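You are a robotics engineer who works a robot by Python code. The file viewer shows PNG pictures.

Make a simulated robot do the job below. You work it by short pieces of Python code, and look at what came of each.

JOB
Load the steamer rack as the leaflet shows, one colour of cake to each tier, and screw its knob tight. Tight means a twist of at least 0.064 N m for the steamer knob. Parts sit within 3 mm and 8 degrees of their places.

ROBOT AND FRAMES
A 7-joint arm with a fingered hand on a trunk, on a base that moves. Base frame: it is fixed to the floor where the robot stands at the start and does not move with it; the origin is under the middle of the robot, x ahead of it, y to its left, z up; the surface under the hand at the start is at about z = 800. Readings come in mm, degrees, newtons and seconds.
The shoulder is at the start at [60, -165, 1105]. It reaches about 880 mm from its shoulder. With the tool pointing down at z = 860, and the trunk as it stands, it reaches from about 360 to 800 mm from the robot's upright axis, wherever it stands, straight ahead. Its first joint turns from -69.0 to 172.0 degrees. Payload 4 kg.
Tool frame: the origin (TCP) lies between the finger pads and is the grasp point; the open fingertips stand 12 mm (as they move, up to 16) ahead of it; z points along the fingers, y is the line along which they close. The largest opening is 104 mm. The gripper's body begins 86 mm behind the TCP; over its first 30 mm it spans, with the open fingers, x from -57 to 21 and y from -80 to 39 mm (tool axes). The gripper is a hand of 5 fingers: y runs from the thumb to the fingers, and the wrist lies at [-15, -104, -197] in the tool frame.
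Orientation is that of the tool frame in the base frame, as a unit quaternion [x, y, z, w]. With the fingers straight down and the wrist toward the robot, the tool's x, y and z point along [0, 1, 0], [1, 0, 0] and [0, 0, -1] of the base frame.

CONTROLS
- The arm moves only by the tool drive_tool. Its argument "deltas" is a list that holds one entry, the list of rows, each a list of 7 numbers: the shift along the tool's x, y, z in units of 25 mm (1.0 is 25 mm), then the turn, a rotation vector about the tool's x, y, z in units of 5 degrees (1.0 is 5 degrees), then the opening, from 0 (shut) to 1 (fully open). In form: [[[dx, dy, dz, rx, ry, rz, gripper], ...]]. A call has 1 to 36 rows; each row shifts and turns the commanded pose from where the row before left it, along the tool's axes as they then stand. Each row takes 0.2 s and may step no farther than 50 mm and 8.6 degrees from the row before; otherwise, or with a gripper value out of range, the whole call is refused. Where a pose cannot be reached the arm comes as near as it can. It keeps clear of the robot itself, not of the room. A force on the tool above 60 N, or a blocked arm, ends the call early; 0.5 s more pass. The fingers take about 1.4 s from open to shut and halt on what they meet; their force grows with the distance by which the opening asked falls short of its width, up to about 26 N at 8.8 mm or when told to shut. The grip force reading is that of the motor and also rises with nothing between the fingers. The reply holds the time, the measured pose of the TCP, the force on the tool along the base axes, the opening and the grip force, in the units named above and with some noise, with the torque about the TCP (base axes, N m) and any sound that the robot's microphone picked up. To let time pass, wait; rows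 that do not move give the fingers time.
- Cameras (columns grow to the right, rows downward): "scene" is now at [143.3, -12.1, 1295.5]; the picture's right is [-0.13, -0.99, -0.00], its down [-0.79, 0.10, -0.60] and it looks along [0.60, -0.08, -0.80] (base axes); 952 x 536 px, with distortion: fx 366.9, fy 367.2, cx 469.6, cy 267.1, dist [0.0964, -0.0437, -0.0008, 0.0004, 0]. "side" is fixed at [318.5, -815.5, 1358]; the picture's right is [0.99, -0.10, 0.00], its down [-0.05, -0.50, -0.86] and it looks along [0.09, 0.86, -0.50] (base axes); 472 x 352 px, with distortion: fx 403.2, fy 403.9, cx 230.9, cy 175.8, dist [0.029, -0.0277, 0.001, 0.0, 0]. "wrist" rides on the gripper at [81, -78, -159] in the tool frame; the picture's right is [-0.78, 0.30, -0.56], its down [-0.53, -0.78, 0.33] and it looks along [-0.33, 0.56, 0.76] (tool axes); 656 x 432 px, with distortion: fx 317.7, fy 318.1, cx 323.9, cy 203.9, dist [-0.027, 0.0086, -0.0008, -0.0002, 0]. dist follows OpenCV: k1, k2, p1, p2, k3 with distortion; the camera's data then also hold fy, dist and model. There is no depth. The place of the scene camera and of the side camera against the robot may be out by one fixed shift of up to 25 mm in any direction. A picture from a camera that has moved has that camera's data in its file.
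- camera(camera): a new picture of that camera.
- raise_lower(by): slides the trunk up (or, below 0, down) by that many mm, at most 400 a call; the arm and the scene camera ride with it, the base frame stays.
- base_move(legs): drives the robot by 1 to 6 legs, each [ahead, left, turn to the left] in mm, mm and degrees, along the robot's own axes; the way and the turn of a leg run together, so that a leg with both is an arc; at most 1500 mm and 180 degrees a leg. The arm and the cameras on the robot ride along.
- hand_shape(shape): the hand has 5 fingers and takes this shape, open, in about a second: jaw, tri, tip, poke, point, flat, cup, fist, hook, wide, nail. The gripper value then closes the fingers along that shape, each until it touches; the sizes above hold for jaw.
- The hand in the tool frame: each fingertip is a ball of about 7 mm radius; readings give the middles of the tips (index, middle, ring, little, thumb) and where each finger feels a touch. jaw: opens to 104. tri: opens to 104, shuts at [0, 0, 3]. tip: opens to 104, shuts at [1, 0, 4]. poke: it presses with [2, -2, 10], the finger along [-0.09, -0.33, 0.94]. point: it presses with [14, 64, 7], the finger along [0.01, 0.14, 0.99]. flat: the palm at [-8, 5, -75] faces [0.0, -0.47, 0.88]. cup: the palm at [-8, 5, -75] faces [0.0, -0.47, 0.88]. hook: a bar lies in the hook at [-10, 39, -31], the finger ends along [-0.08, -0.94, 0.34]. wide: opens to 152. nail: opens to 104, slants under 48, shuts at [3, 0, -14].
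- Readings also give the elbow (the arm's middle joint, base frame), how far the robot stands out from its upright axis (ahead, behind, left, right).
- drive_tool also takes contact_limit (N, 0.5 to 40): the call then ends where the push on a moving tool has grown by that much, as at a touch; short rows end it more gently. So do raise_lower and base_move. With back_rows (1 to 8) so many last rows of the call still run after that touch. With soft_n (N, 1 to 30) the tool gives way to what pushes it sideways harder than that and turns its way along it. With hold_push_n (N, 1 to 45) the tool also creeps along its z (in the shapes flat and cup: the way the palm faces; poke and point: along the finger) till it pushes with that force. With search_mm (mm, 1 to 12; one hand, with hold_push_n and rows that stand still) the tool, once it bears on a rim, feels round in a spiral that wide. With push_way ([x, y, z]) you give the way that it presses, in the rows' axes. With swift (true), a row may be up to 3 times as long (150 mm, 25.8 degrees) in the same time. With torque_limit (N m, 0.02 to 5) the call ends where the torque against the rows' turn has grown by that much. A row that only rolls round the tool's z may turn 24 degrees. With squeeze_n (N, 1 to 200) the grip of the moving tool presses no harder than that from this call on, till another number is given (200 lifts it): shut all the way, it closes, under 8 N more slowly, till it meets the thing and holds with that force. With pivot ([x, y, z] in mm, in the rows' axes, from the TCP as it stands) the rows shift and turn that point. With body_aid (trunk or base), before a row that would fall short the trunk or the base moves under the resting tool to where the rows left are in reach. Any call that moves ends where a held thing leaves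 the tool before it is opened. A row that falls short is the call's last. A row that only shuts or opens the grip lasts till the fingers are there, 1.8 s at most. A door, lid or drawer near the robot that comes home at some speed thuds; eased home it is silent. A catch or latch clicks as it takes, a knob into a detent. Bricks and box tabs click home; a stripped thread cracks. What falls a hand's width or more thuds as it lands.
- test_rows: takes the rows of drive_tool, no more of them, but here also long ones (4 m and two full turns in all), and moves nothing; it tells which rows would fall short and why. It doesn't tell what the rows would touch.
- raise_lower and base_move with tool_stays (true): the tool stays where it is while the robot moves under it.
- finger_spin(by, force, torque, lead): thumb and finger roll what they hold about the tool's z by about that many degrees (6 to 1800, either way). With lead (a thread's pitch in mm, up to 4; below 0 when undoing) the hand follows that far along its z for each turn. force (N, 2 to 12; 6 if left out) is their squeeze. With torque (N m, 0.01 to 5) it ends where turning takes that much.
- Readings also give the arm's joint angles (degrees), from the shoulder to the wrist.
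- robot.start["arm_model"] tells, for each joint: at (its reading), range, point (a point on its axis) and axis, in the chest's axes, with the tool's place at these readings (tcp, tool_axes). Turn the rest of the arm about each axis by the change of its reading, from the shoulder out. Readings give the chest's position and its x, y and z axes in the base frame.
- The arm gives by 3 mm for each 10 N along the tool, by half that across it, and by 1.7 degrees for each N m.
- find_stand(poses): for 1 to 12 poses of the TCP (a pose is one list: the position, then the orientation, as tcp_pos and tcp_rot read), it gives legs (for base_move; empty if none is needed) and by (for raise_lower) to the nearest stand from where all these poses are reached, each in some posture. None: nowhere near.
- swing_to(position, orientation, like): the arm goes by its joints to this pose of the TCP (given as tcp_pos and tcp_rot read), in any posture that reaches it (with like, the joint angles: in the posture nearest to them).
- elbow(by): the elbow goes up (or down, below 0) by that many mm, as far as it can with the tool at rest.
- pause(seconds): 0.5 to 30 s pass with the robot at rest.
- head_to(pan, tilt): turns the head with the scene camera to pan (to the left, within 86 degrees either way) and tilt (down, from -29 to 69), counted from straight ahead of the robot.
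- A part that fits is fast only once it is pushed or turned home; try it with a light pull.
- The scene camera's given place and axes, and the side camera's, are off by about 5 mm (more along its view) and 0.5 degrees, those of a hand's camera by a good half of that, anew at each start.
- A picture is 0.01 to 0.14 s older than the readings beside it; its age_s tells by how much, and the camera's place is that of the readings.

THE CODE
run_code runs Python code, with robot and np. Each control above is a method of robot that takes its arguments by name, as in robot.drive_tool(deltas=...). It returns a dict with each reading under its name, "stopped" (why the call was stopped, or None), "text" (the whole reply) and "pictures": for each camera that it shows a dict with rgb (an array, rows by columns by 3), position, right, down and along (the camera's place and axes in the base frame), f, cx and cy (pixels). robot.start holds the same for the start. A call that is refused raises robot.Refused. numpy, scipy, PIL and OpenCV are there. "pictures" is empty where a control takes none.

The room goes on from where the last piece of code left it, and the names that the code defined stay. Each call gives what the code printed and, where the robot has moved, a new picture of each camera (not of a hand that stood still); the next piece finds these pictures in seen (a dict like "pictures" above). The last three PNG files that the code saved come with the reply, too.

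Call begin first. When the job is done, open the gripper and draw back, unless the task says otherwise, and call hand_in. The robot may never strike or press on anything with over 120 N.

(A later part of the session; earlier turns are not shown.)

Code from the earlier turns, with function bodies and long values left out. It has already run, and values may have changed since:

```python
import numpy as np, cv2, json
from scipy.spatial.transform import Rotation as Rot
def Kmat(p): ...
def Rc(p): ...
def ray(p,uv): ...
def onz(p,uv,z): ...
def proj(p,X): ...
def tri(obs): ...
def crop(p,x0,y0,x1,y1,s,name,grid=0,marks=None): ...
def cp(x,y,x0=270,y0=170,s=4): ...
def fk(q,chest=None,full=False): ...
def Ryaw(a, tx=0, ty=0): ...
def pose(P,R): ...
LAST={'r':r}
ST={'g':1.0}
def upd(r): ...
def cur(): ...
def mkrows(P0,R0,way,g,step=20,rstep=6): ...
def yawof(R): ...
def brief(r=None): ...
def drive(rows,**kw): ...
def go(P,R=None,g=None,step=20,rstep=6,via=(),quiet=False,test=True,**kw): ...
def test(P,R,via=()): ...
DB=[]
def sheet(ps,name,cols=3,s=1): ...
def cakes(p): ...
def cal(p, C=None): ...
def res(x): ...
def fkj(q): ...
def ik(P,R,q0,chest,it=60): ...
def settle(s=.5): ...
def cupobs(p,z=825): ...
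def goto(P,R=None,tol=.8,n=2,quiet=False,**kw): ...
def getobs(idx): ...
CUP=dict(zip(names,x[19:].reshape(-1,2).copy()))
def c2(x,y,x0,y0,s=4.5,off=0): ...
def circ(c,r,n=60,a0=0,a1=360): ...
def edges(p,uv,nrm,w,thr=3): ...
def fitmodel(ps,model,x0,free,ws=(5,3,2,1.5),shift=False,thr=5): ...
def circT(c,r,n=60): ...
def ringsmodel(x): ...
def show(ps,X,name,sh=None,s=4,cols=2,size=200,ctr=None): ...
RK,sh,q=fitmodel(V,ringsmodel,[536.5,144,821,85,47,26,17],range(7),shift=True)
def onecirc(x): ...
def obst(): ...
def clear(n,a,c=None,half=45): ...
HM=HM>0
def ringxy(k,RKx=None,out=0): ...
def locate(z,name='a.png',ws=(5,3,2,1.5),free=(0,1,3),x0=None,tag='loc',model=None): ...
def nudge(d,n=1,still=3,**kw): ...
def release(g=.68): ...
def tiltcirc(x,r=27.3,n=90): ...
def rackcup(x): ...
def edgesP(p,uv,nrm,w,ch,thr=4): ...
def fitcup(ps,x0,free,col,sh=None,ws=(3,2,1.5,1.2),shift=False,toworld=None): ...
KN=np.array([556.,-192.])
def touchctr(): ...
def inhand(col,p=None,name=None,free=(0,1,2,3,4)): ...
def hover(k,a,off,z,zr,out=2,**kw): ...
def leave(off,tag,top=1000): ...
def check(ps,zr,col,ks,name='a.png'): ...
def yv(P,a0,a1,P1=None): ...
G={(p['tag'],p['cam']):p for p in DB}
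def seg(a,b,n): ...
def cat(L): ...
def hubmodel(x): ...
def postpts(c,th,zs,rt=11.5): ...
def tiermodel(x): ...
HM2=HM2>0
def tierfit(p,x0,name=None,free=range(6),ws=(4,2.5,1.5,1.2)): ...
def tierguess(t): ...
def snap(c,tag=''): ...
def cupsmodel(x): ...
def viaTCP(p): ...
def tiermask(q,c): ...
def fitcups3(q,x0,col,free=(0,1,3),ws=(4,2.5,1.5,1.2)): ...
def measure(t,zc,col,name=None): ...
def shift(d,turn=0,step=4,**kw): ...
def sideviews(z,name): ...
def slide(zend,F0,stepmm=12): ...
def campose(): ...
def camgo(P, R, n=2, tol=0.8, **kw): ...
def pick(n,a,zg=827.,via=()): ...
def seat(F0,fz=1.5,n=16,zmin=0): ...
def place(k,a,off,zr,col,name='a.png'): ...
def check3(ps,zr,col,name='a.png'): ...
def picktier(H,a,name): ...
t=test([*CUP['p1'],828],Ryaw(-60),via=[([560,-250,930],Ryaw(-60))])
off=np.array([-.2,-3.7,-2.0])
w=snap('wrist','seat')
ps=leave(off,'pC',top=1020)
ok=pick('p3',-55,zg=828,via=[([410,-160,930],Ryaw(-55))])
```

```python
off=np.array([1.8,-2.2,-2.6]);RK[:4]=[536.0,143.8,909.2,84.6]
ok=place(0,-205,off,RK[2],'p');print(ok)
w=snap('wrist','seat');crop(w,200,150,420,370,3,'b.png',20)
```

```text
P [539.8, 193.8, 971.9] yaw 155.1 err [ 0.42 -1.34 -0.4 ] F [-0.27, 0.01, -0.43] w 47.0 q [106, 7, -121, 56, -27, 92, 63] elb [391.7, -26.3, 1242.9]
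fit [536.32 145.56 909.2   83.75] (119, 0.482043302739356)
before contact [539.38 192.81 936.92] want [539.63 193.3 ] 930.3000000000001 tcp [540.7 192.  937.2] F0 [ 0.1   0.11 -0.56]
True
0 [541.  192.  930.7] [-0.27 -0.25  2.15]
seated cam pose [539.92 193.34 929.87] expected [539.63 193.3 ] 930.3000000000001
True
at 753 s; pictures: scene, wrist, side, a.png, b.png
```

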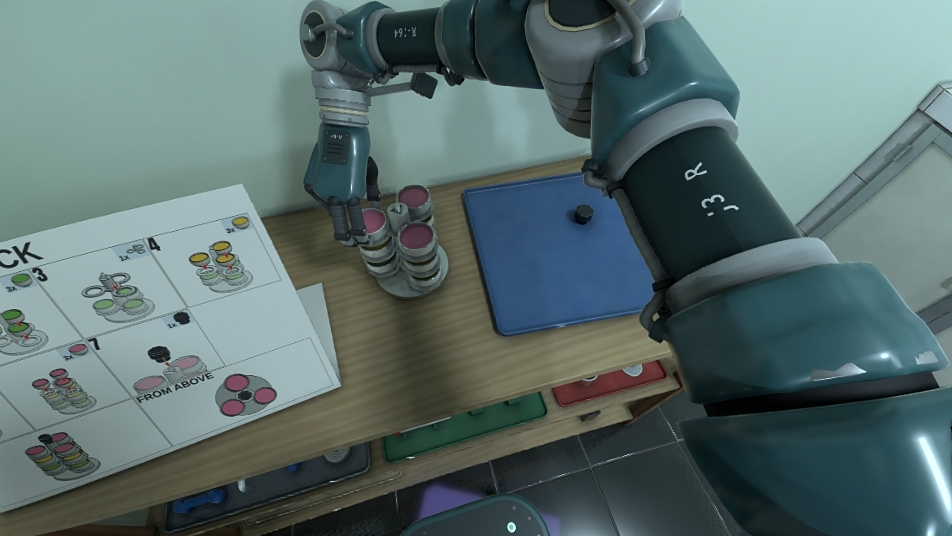

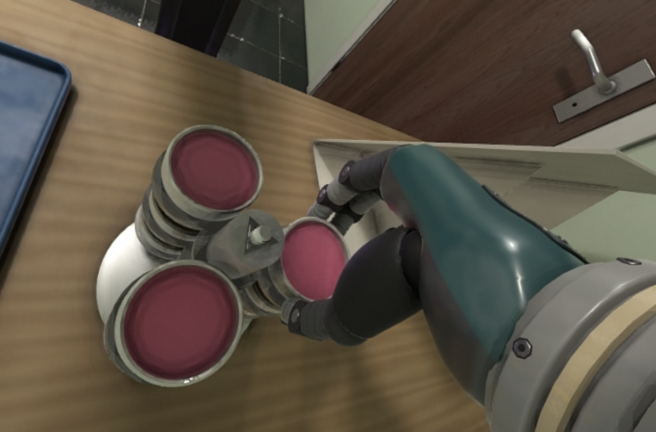

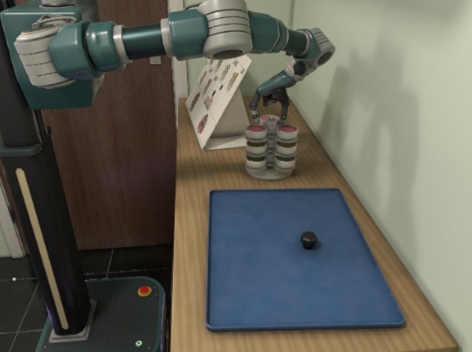

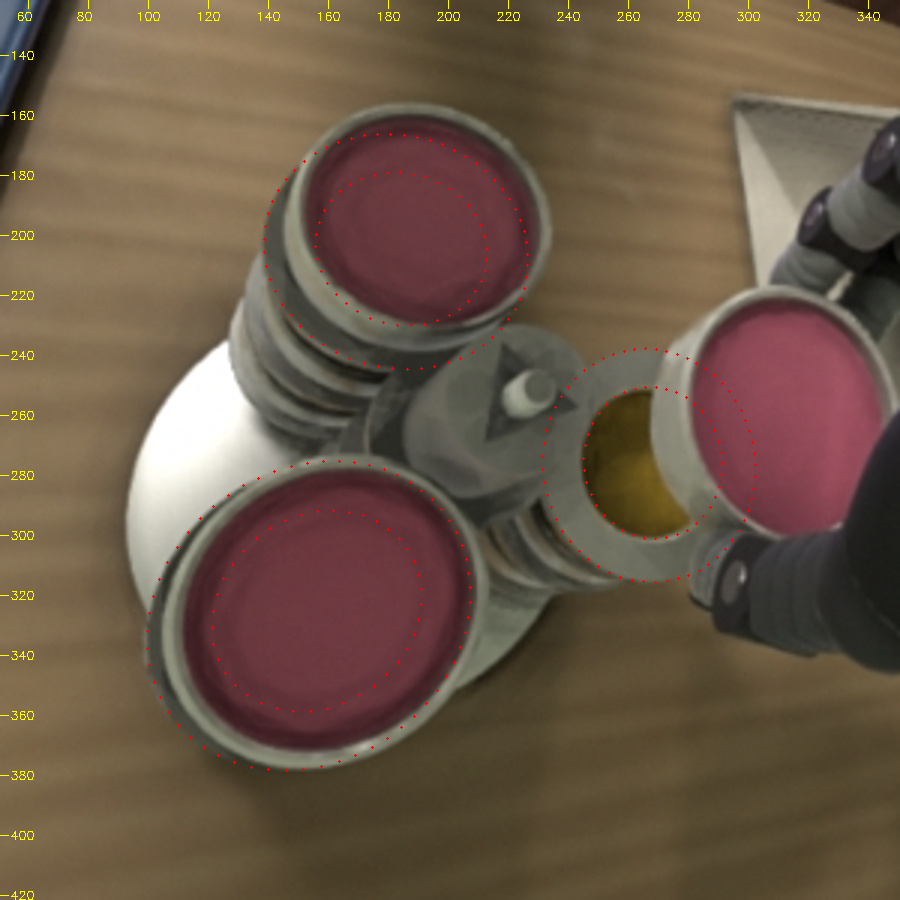

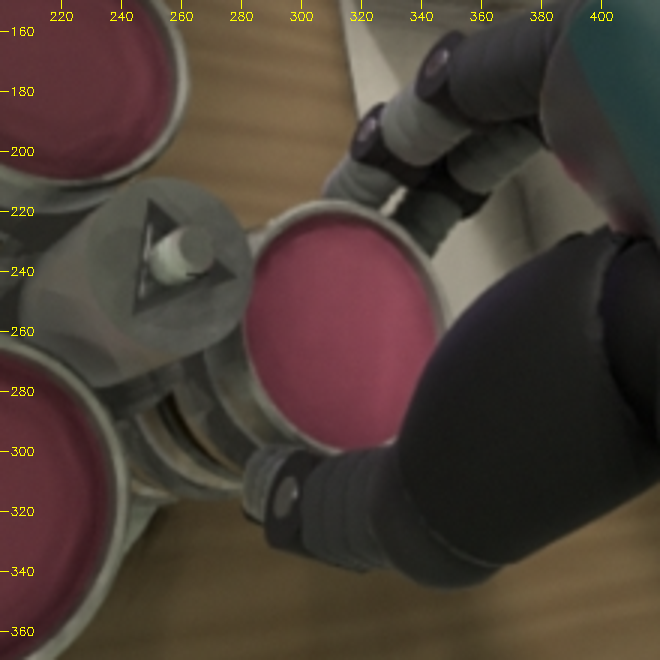

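```python
ps=leave(off,'pA',top=1020)
v=yv([470,0,1020],-205,-10,[470,20,1020])
goto(*v[-1],via=[([470,0,1020],Ryaw(-205))]+v[:-1],n=0)
ps.append(snap('wrist','pA2'))
check3(ps,RK[2],'p')
K=[]
for P,a in [([540,-230,880],0),([556,-192,860],-30),([470,-190,850],-20),([530,-230,860],-80)]:
    goto(P,Ryaw(a),n=0,via=[([500,-150,950],Ryaw(0))] if not K else ());K.append(snap('wrist','knob%d'%len(K)))
ims=[]
for p in K:
    u=proj(cal(p),[*KN,818]).astype(int);a=crop(p,u[0]-45,u[1]-45,u[0]+45,u[1]+45,5,None,20);ims.append(np.clip((a/255.)**.55*255,0,255).astype(np.uint8))
sheet(ims,'b.png',4)
```

```text
released 75.9 None [-0.2, -0.17, 0.06] [540.5, 191.7, 930.6]
P [470.4, 20.0, 1019.8] yaw -10.0 err [ 0.4  0.  -0.2] F [-0.07, 0.11, 0.02] w 75.9 q [128, 52, -121, 131, -110, 73, -89] elb [238.5, -263.6, 1290.0]
cups centre/angle [array([536.04, 144.3 , 933.2 ,  83.84]), array([536.09, 145.  , 933.2 ,  83.77]), array([535.5 , 143.03, 933.2 ,  83.93])]
 cup 0 off [ 0.3  -0.42] h 24.1 tilt [-0.77  0.3 ] (181, 0.18)
 cup 1 off [0.4  1.15] h 24.0 tilt [ 1.65 -0.62] (268, 0.18)
 cup 2 off [-0.36 -0.26] h 23.7 tilt [-0.97  0.41] (271, 0.19)
P [542.7, -230.9, 881.1] yaw 0.3 err [ 2.7 -0.9  1.1] F [0.33, -0.47, -0.25] w 75.9 q [109, 78, -125, 101, -110, 40, -147] elb [144.9, -333.6, 1176.3]
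P [555.2, -191.5, 859.5] yaw -29.9 err [-0.8  0.5 -0.5] F [-0.11, 0.12, 0.03] w 75.9 q [101, 68, -122, 105, -132, 59, -94] elb [202.4, -311.1, 1177.6]
P [469.5, -189.1, 850.1] yaw -20.2 err [-0.5  0.9  0.1] F [0.4, -0.38, -0.16] w 75.9 q [101, 83, -123, 121, -139, 57, -102] elb [119.9, -338.2, 1161.1]
P [530.6, -230.7, 861.9] yaw -79.7 err [ 0.6 -0.7  1.9] F [-0.49, 0.3, -0.09] w 75.9 q [95, 61, -114, 98, -123, 89, -57] elb [244.6, -292.2, 1168.9]
at 782 s; pictures: scene, wrist, side, a.png, b.png
```

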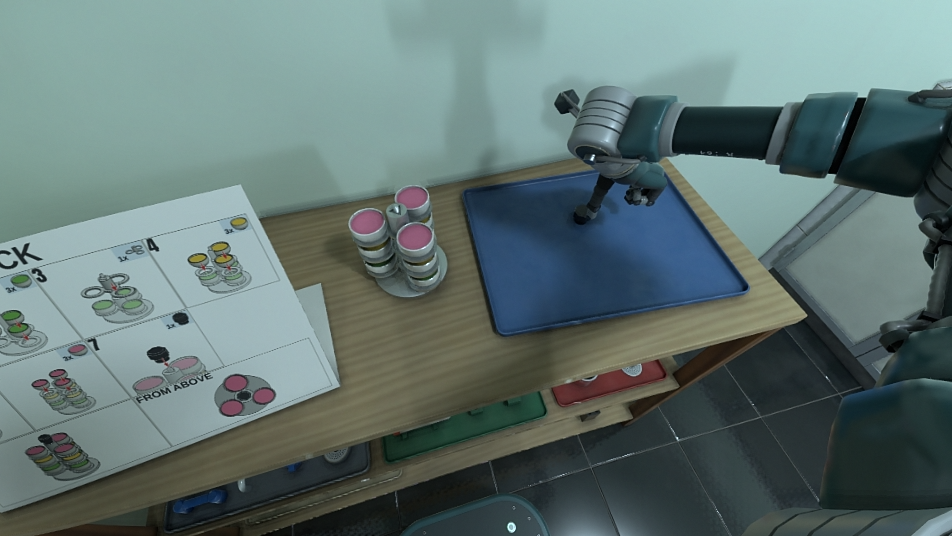

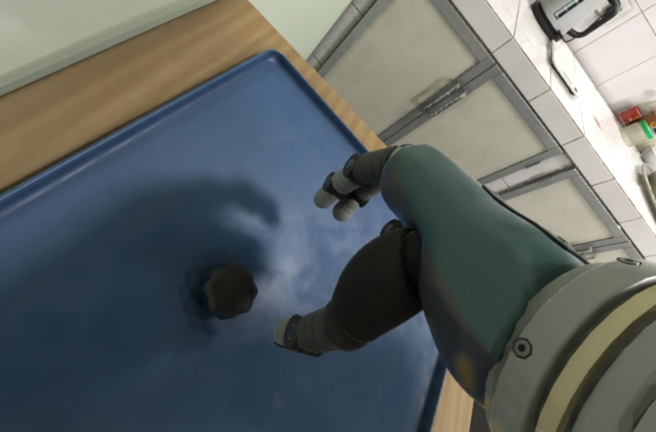

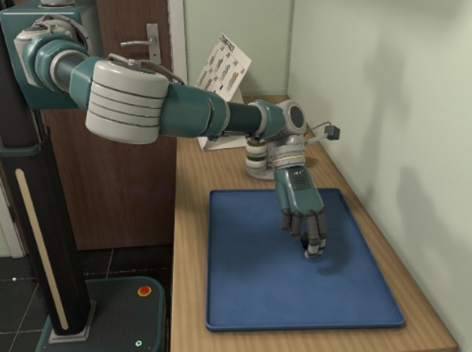

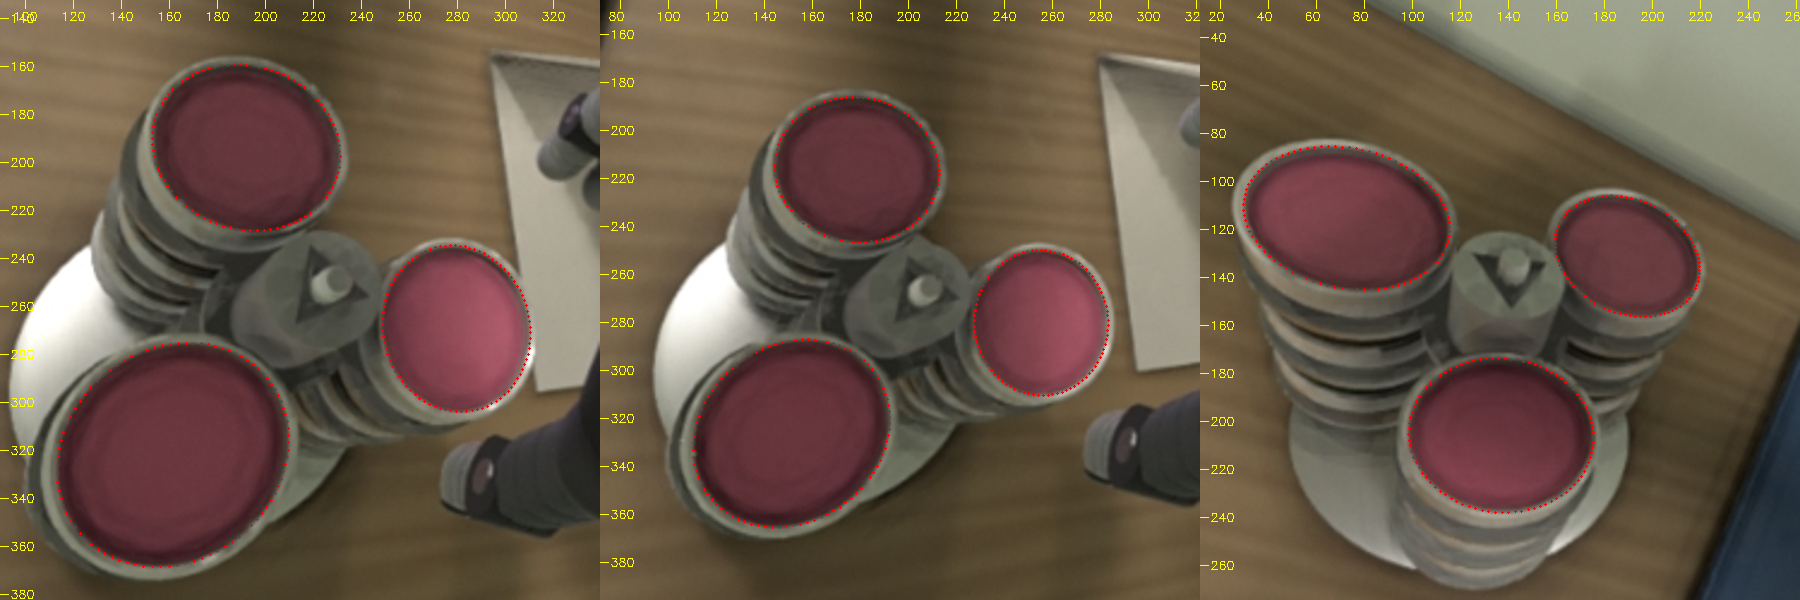

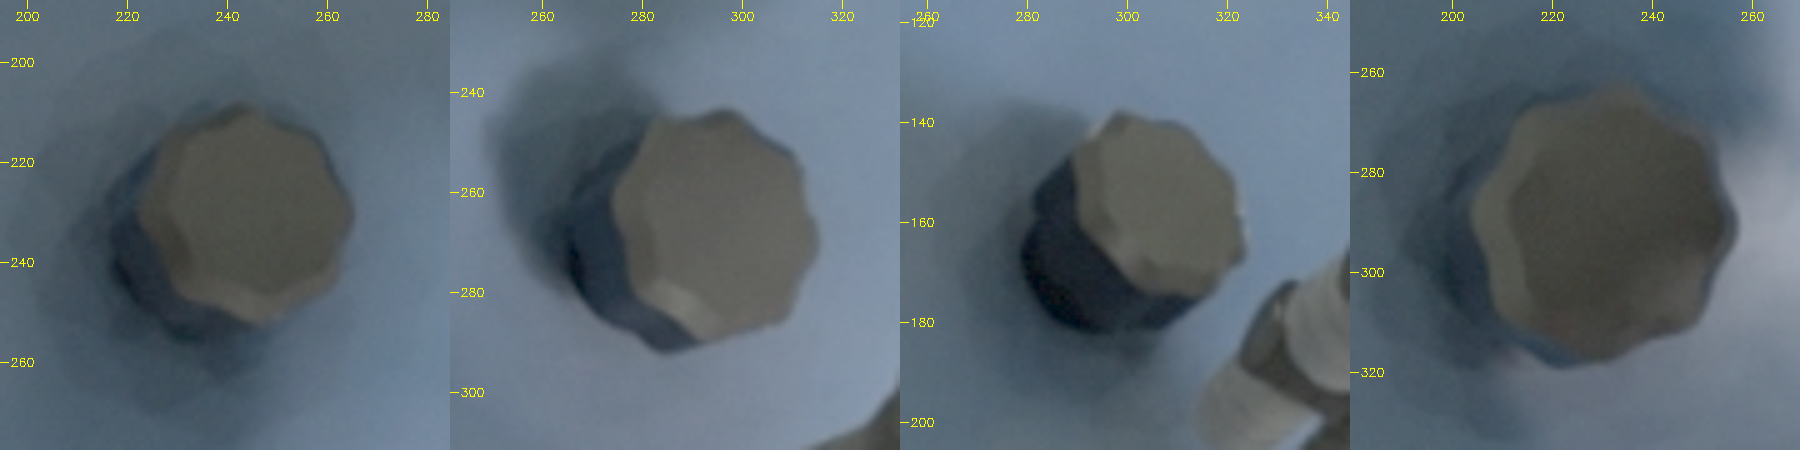

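```python
def lobed(c,r,amp,ph,n=96):
    t=np.radians(np.linspace(0,360,n,endpoint=False))
    f=lambda t:np.c_[c[0]+(r+amp*np.cos(8*(t-np.radians(ph))))*np.cos(t),c[1]+(r+amp*np.cos(8*(t-np.radians(ph))))*np.sin(t),np.full(len(t),c[2])]
    X=f(t);T=f(t+.001)-X;return X,T/np.linalg.norm(T,axis=1)[:,None]
def knobmodel(x): return lobed(x[:3],x[3],x[4],x[5])
def gam(p):
    q=dict(p);q.pop('sm',None);q['rgb']=np.clip((p['rgb']/255.)**.55*255,0,255).astype(np.uint8);return q
VK=[gam(cal(p)) for p in K]
print(tri([(v,(x0+px/5-.5,y0+py/5-.5)) for v,(x0,y0),(px,py) in zip(VK,[proj(v,[*KN,818]).astype(int)-45 for v in VK],[(247,214),(716-450,227),(1160-900,204),(1605-1350,222)])]))
best=[]
for ph in range(0,45,9):
    x_,sh,q=fitmodel(VK,knobmodel,[556,-192,827,15.5,.6,ph],range(6),ws=(3,2,1.5),shift=True,thr=4);print(x_,q);best.append((q[0]/(q[1]+.1),x_,sh))
_,KM,sh=max(best,key=lambda b:b[0])
X=np.vstack([knobmodel(KM)[0],lobed([*KM[:2],KM[2]-12],*KM[3:6],48)[0],circ([*KM[:2],802.3],12,30)])
show(VK,X,'a.png',sh,s=5,cols=4,size=90)
sd=gam(cal(G['sv0','side']));show([sd],X[::2],'b.png',s=20,size=36,cols=1)
```

```text
(array([ 555.17, -191.53,  828.78]), [1.0026644102510909, 1.2524366800313673, 0.4389222474020625, 1.1683393585613602])
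[ 555.55 -192.09  829.04   15.89    0.69  -12.96] (378, 0.24809908741984268)
[ 555.54 -192.09  829.     15.89   -0.68    9.47] (378, 0.23803831011067197)
[ 555.53 -192.1   829.05   15.89    0.69   31.91] (378, 0.23566522145631458)
[ 555.54 -192.08  829.05   15.88    0.68   32.03] (378, 0.24341135627695504)
[ 555.55 -192.1   829.01   15.89    0.69   32.02] (378, 0.24152791178824104)
at 782 s; pictures: a.png, b.png
```

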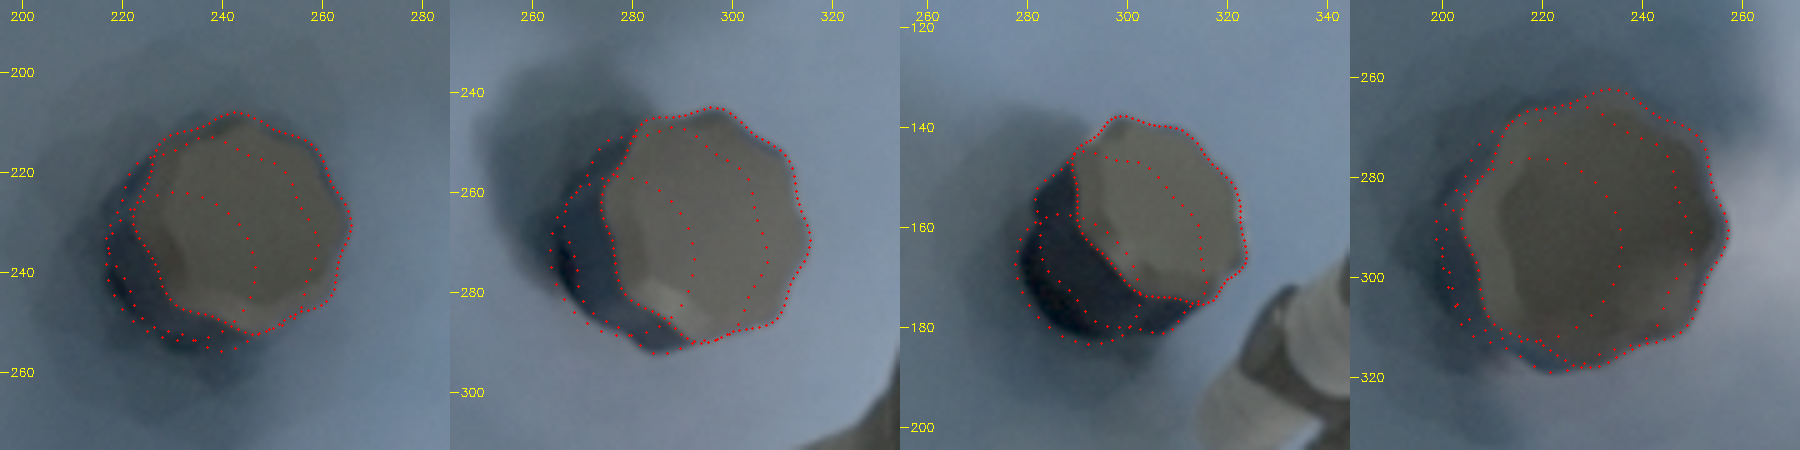

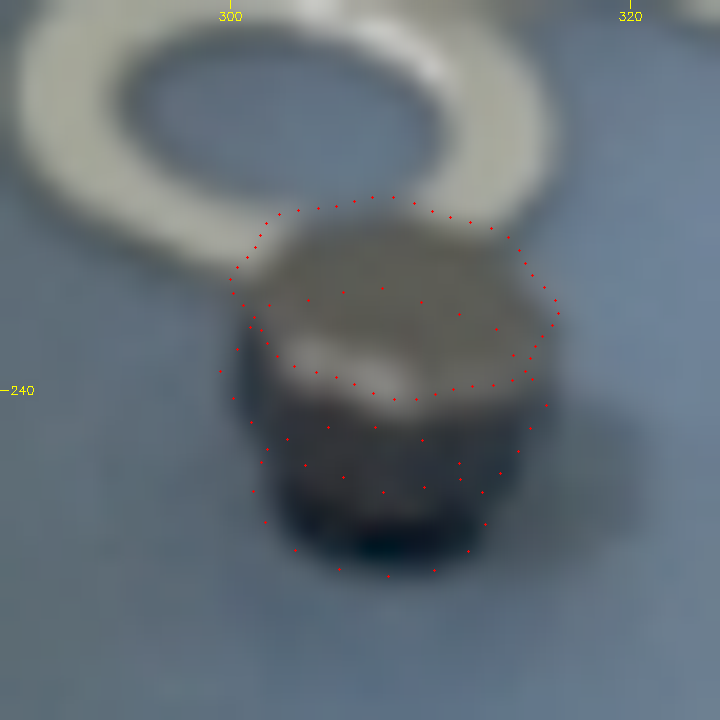

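```python
G={(p['tag'],p['cam']):p for p in DB}
VT=[cal(G[t,'wrist']) for t in ['pA0','pA1','pA2']];shs=[];xs=[]
for v in VT:
    v['mask']=HM;x_,q=fitcups3(v,[*RK[:2],933.2,84],'p');xs.append(x_)
for v,x_ in zip(VT,xs):
    c,_,q=fitmodel([v],onecirc,[*x_[:2],957,4.],[0,1],ws=(2.5,1.5),thr=3);h,_,q2=fitmodel([v],hubmodel,[*x_[:2],947.9,84,11.67,15],[0,1,3],ws=(2.5,1.5),thr=3)
    print('cups',x_[:2],'stud-cups',c[:2]-x_[:2],q,'hub-cups',h[:2]-x_[:2],h[3],q2);shs.append(np.vstack([onecirc(c)[0][::5],hubmodel(h)[0]]))
sheet([crop(v,*(proj(v,[*RK[:2],950]).astype(int)-35),*(proj(v,[*RK[:2],950]).astype(int)+35),7,None,20,proj(v,X)) for v,X in zip(VT,shs)],'a.png',3)
R=Ryaw(-13)
goto([*KM[:2],865],R,g=.5,n=0,via=[([540,-215,885],Ryaw(-50))])
w=snap('wrist','preknob');q=gam(cal(w));q['mask']=HM2
c,_,qq=fitmodel([q],knobmodel,KM,[0,1,5],ws=(4,2.5,1.5),thr=4);print(c,qq)
xy=(c[:2]+KM[:2])/2+(R@[1.2,.6,0])[:2]
ok=camgo([*xy,842],R,step=6,n=1) and camgo([*xy,825.5],R,step=4,contact_limit=3,n=2,tol=.9)
w0=snap('wrist','knobopen');print(ok,w0['P'],xy,cur()[0])
q=gam(cal(w0));c0,_,qq=fitmodel([q],knobmodel,KM,[0,1,5],ws=(4,2.5,1.5),thr=4);print(c0,qq,'in tool',w0['R'].T@(c0[:3]-w0['P']))
show([q],knobmodel(c0)[0],'b.png',s=5,size=140,cols=1)
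```

```text
cups [536.03 144.3 ] stud-cups [ 0.62 -0.45] (58, 0.23733448979488186) hub-cups [-0.    0.07] 83.9202211255372 (77, 0.29620228781589614)
cups [536.1  145.01] stud-cups [ 0.74 -0.71] (63, 0.27948737285488096) hub-cups [-0.13 -0.03] 83.52524595520408 (69, 0.24624432380471148)
cups [535.5  143.05] stud-cups [ 0.48 -0.12] (60, 0.20695561393983508) hub-cups [0.78 0.15] 83.47196275772266 (85, 0.11896595423505983)
P [556.5, -191.4, 862.8] yaw -13.2 err [ 0.97  0.7  -2.2 ] F [-0.04, 0.24, 0.41] w 51.5 q [98, 72, -117, 104, -127, 49, -117] elb [183.1, -318.8, 1168.2]
[ 555.68 -192.43  829.05   15.89    0.69   32.24] (74, 0.23787192785512978)
True [ 556.88 -191.59  824.8 ] [ 556.46 -191.23] [ 556.6 -191.7  823.6]
[ 555.47 -191.83  829.05   15.89    0.69   32.41] (90, 0.2916298465216368) in tool [-0.55 -1.34 -4.24]
at 791 s; pictures: scene, wrist, side, a.png, b.png
```

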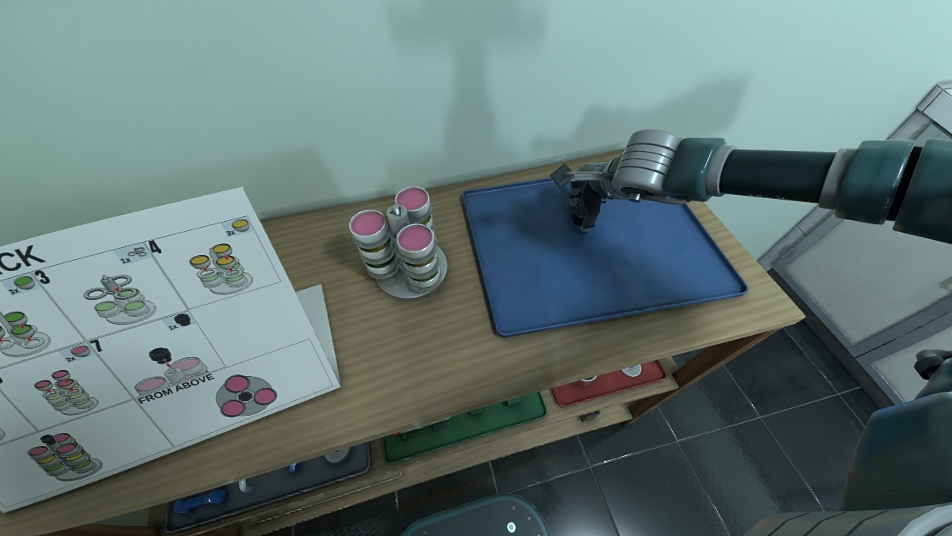

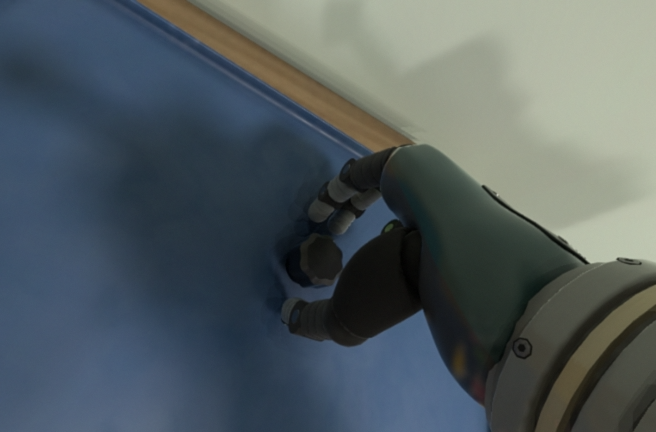

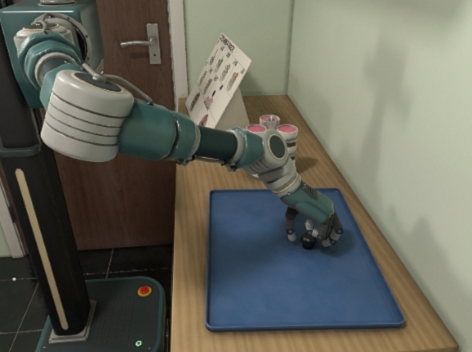

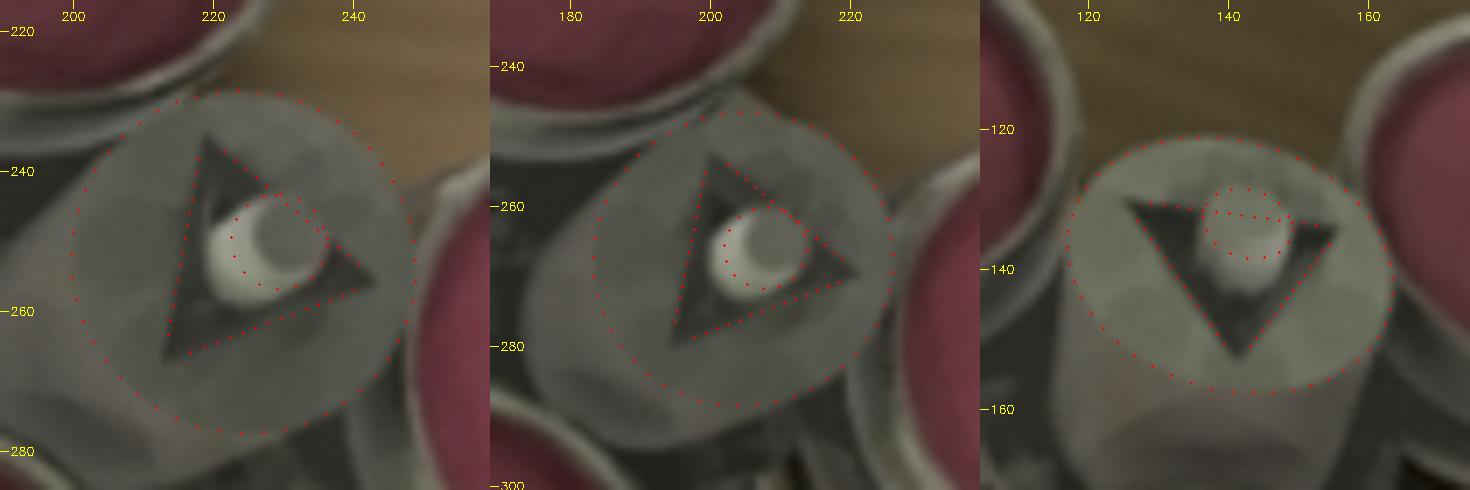

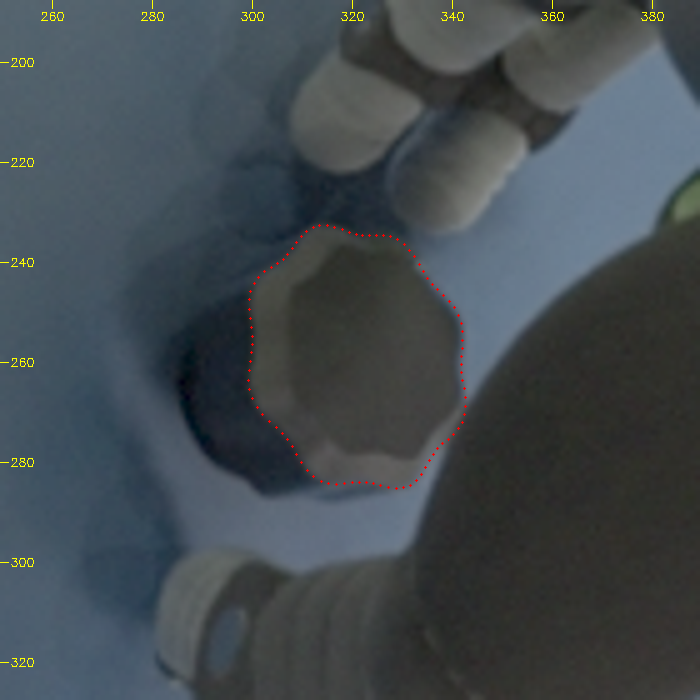

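```python
ST['g']=0.;r=drive([[0,0,0,0,0,0,.36],[0,0,0,0,0,0,0.]],squeeze_n=7);r=settle(1)
print('grip',r['grip_width'],r['grasp_force'],r.get('touch'),r['tcp_pos'],r['mean force'])
w1=snap('wrist','knobgrip')
go(cur()[0]+[0,0,40],step=6,quiet=True);r=settle(1);print(r['mean force'],r['touch'],r['grip_width'])
w2=snap('wrist','knoblift')
KMASK=np.zeros((432,656),np.uint8);cv2.fillPoly(KMASK,[np.array([[346,250],[420,215],[420,340],[290,340],[290,284],[331,284],[338,266]])],1);KMASK=KMASK>0
def knobin(w,x0,free=(0,1,2,5,6,7)):
    P,R=w['P'],w['R'];q=gam(cal(w));q['mask']=KMASK
    def m(x):
        X,T=lobed([0,0,0],15.89,.69,x[5]);Rr=Rot.from_rotvec(np.radians([x[6],x[7],0])).as_matrix()
        return (X@Rr.T+x[:3])@R.T+P,T@Rr.T@R.T
    c,_,qq=fitmodel([q],m,x0,[0,1,5],ws=(3,2),thr=3);c2_,_,qq2=fitmodel([q],m,c,free,ws=(1.5,1.2),thr=3)
    print('knob in tool',c[[0,1,2,5]],qq,'free',c2_[[0,1,2,5,6,7]],qq2)
    return c,crop(q,270,205,370,305,6,None,20,proj(q,m(c)[0]))
kx=np.array([-.55,-1.3,-4.24,0,0,0,0,0]);ims=[]
for w in(w0,w1,w2):
    k_,im=knobin(w,kx);ims.append(im)
sheet(ims,'a.png',3)
```

```text
grip 27.3 6.6 [[6.1, 14.9, 3.9], [-7.1, 15.1, 3.8], None, None, [-0.8, -16.2, 3.4]] [556.6, -191.7, 823.5] [0.05, 0.07, 0.27]
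[-0.15, 0.05, -0.44] [[5.9, 14.1, 4.0], [-8.0, 15.1, 4.4], None, None, [0.6, -16.1, 3.1]] 26.4
knob in tool [-0.55 -1.34 -4.24 -0.23] (68, 0.23763269615159602) free [ 0.31 -2.34 -5.99 -0.62  0.78  2.06] (66, 0.17240825047625574)
knob in tool [-1.1  -0.7  -4.24  0.8 ] (59, 0.24498407096593539) free [-1.62  0.04 -2.74  0.12 -2.    2.74] (64, 0.19467385378256213)
knob in tool [-1.17 -0.61 -4.24  2.77] (64, 0.36677204248476336) free [-2.09  0.83 -1.27  1.73 -1.78  3.92] (68, 0.2939943278100924)
at 797 s; pictures: scene, wrist, side, a.png
```

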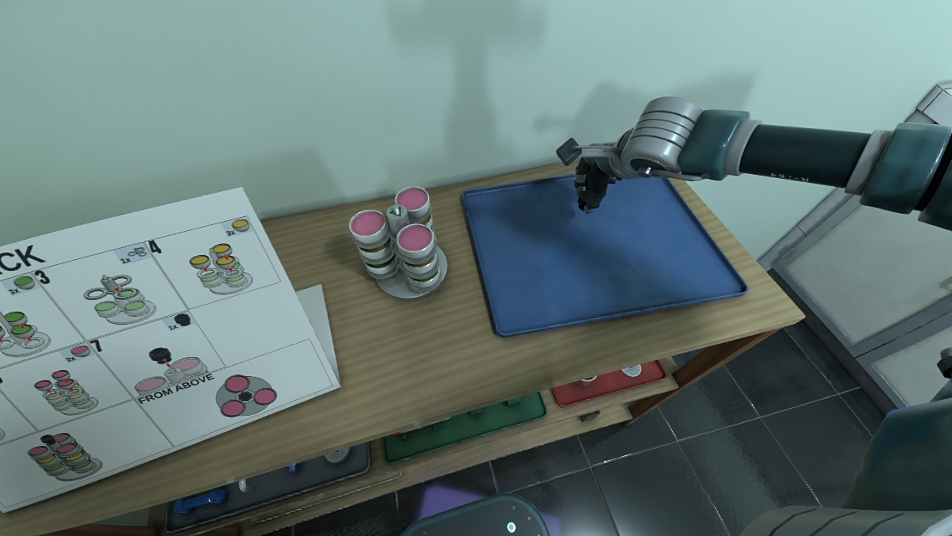

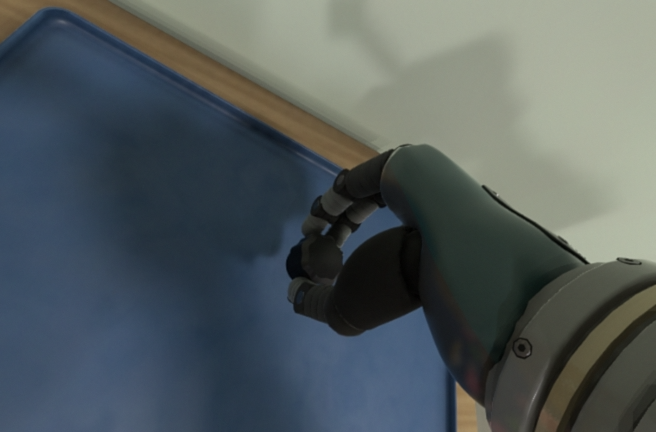

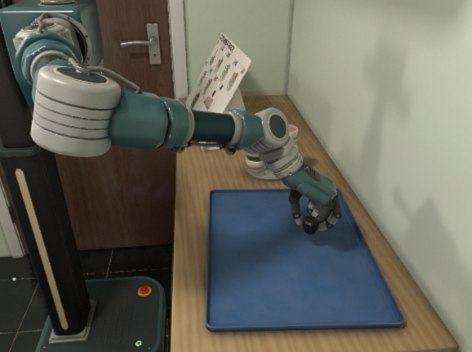

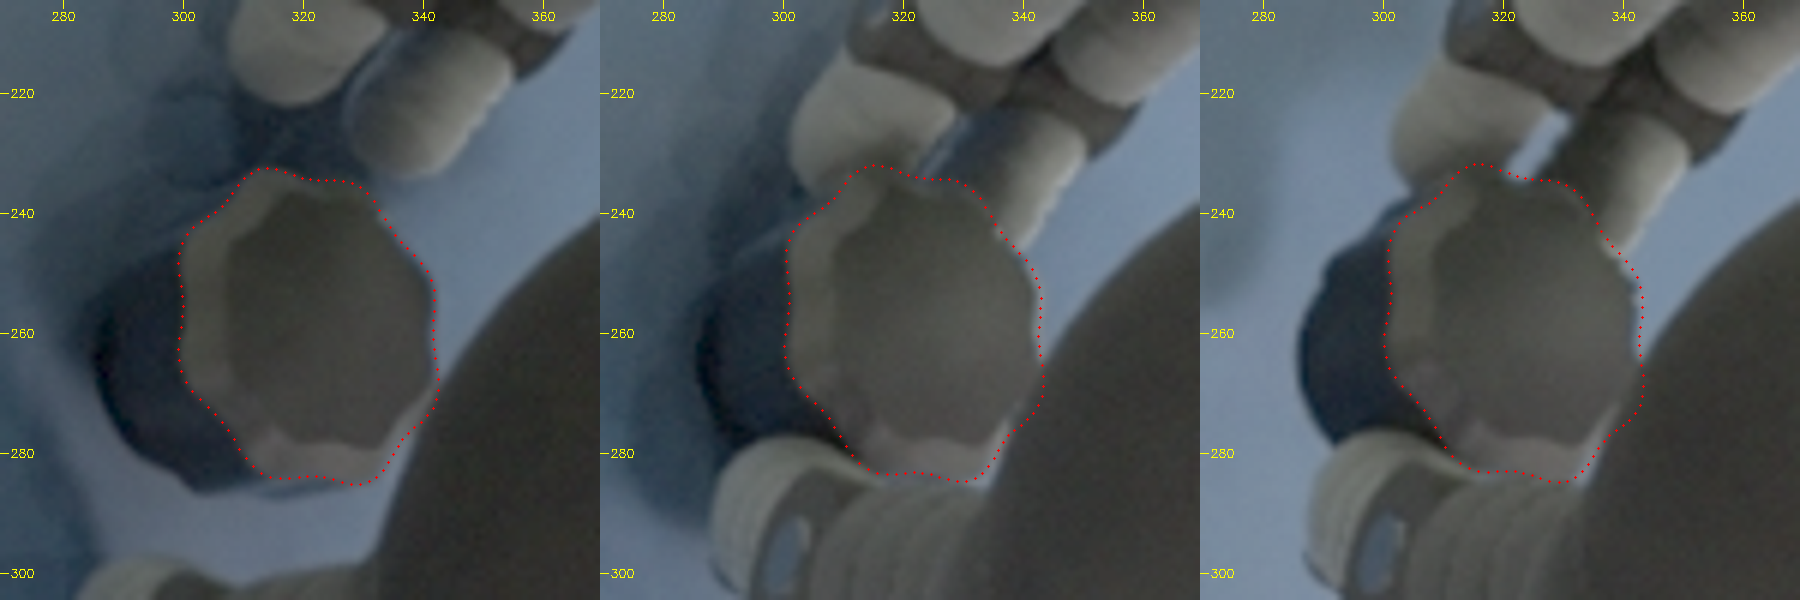

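```python
KB=np.array([-1.0,-.7,22.4])
def kmeasure(name=None):
    w=snap('wrist','kmeas');q=cal(w);q['mask']=HM2|(cv2.circle(np.zeros((432,656),np.uint8),(314,258),32,1,-1)>0)
    x,qq=fitcups3(q,[*RK[:2],933.2,83.9],'p',free=(0,1))
    stud=x[:2]+[.5,-.35];bot=w['P']+w['R']@KB;d=stud-bot[:2]
    print('cups',x[:2],qq,'knob bottom',bot,'need',d,'zax',w['R'][:,2],'tcp',cur()[0])
    if name:
        X=np.vstack([cupsmodel(x)[0],circ([*stud,957],4,16),circ([*x[:2],947.9],15,40),circ(bot,11,30)]);show([gam(q)],X,name,s=3.5,size=260,cols=1)
    return d,bot
R=Ryaw(25);P0=cur()[0]
goto([*(RK[:2]-(R@KB)[:2]),1010],R,via=[([P0[0],P0[1],950],Ryaw(-13)),([545,20,1010],Ryaw(15))],step=15,rstep=5,n=0)
d,bot=kmeasure('a.png')
shift([*d,966-bot[2]],contact_limit=3)
for i in range(5):
    d,bot=kmeasure('b.png')
    if np.linalg.norm(d)<.6: break
    shift([*d*.7,0])
sideviews(965,'c.png')
```

```text
P [535.3, 144.9, 1007.6] yaw 25.2 err [-0.91 -0.1  -2.4 ] F [0.0, -0.07, 0.0] w 25.8 q [108, 39, -104, 113, -109, 59, -123] elb [322.6, -205.7, 1245.7]
cups [535.33 144.4 ] (81, 0.21) knob bottom [536.22 144.83 985.94] need [-0.39 -0.78] zax [ 0. -0. -1.] tcp [ 535.3  144.9 1007.6]
cups [535.42 143.31] (96, 0.32) knob bottom [535.41 143.52 966.22] need [ 0.51 -0.56] zax [ 0.  0. -1.] tcp [535.8 145.7 988.7]
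cups [536.06 143.61] (77, 0.28) knob bottom [537.17 143.12 964.21] need [-0.62  0.15] zax [ 0. -0. -1.] tcp [536.3 142.9 988.2]
cups [536.13 143.51] (76, 0.2) knob bottom [536.7  143.53 964.73] need [-0.08 -0.36] zax [ 0. -0. -1.] tcp [535.2 144.6 988.5]
at 808 s; pictures: scene, wrist, side, a.png, b.png, c.png
```

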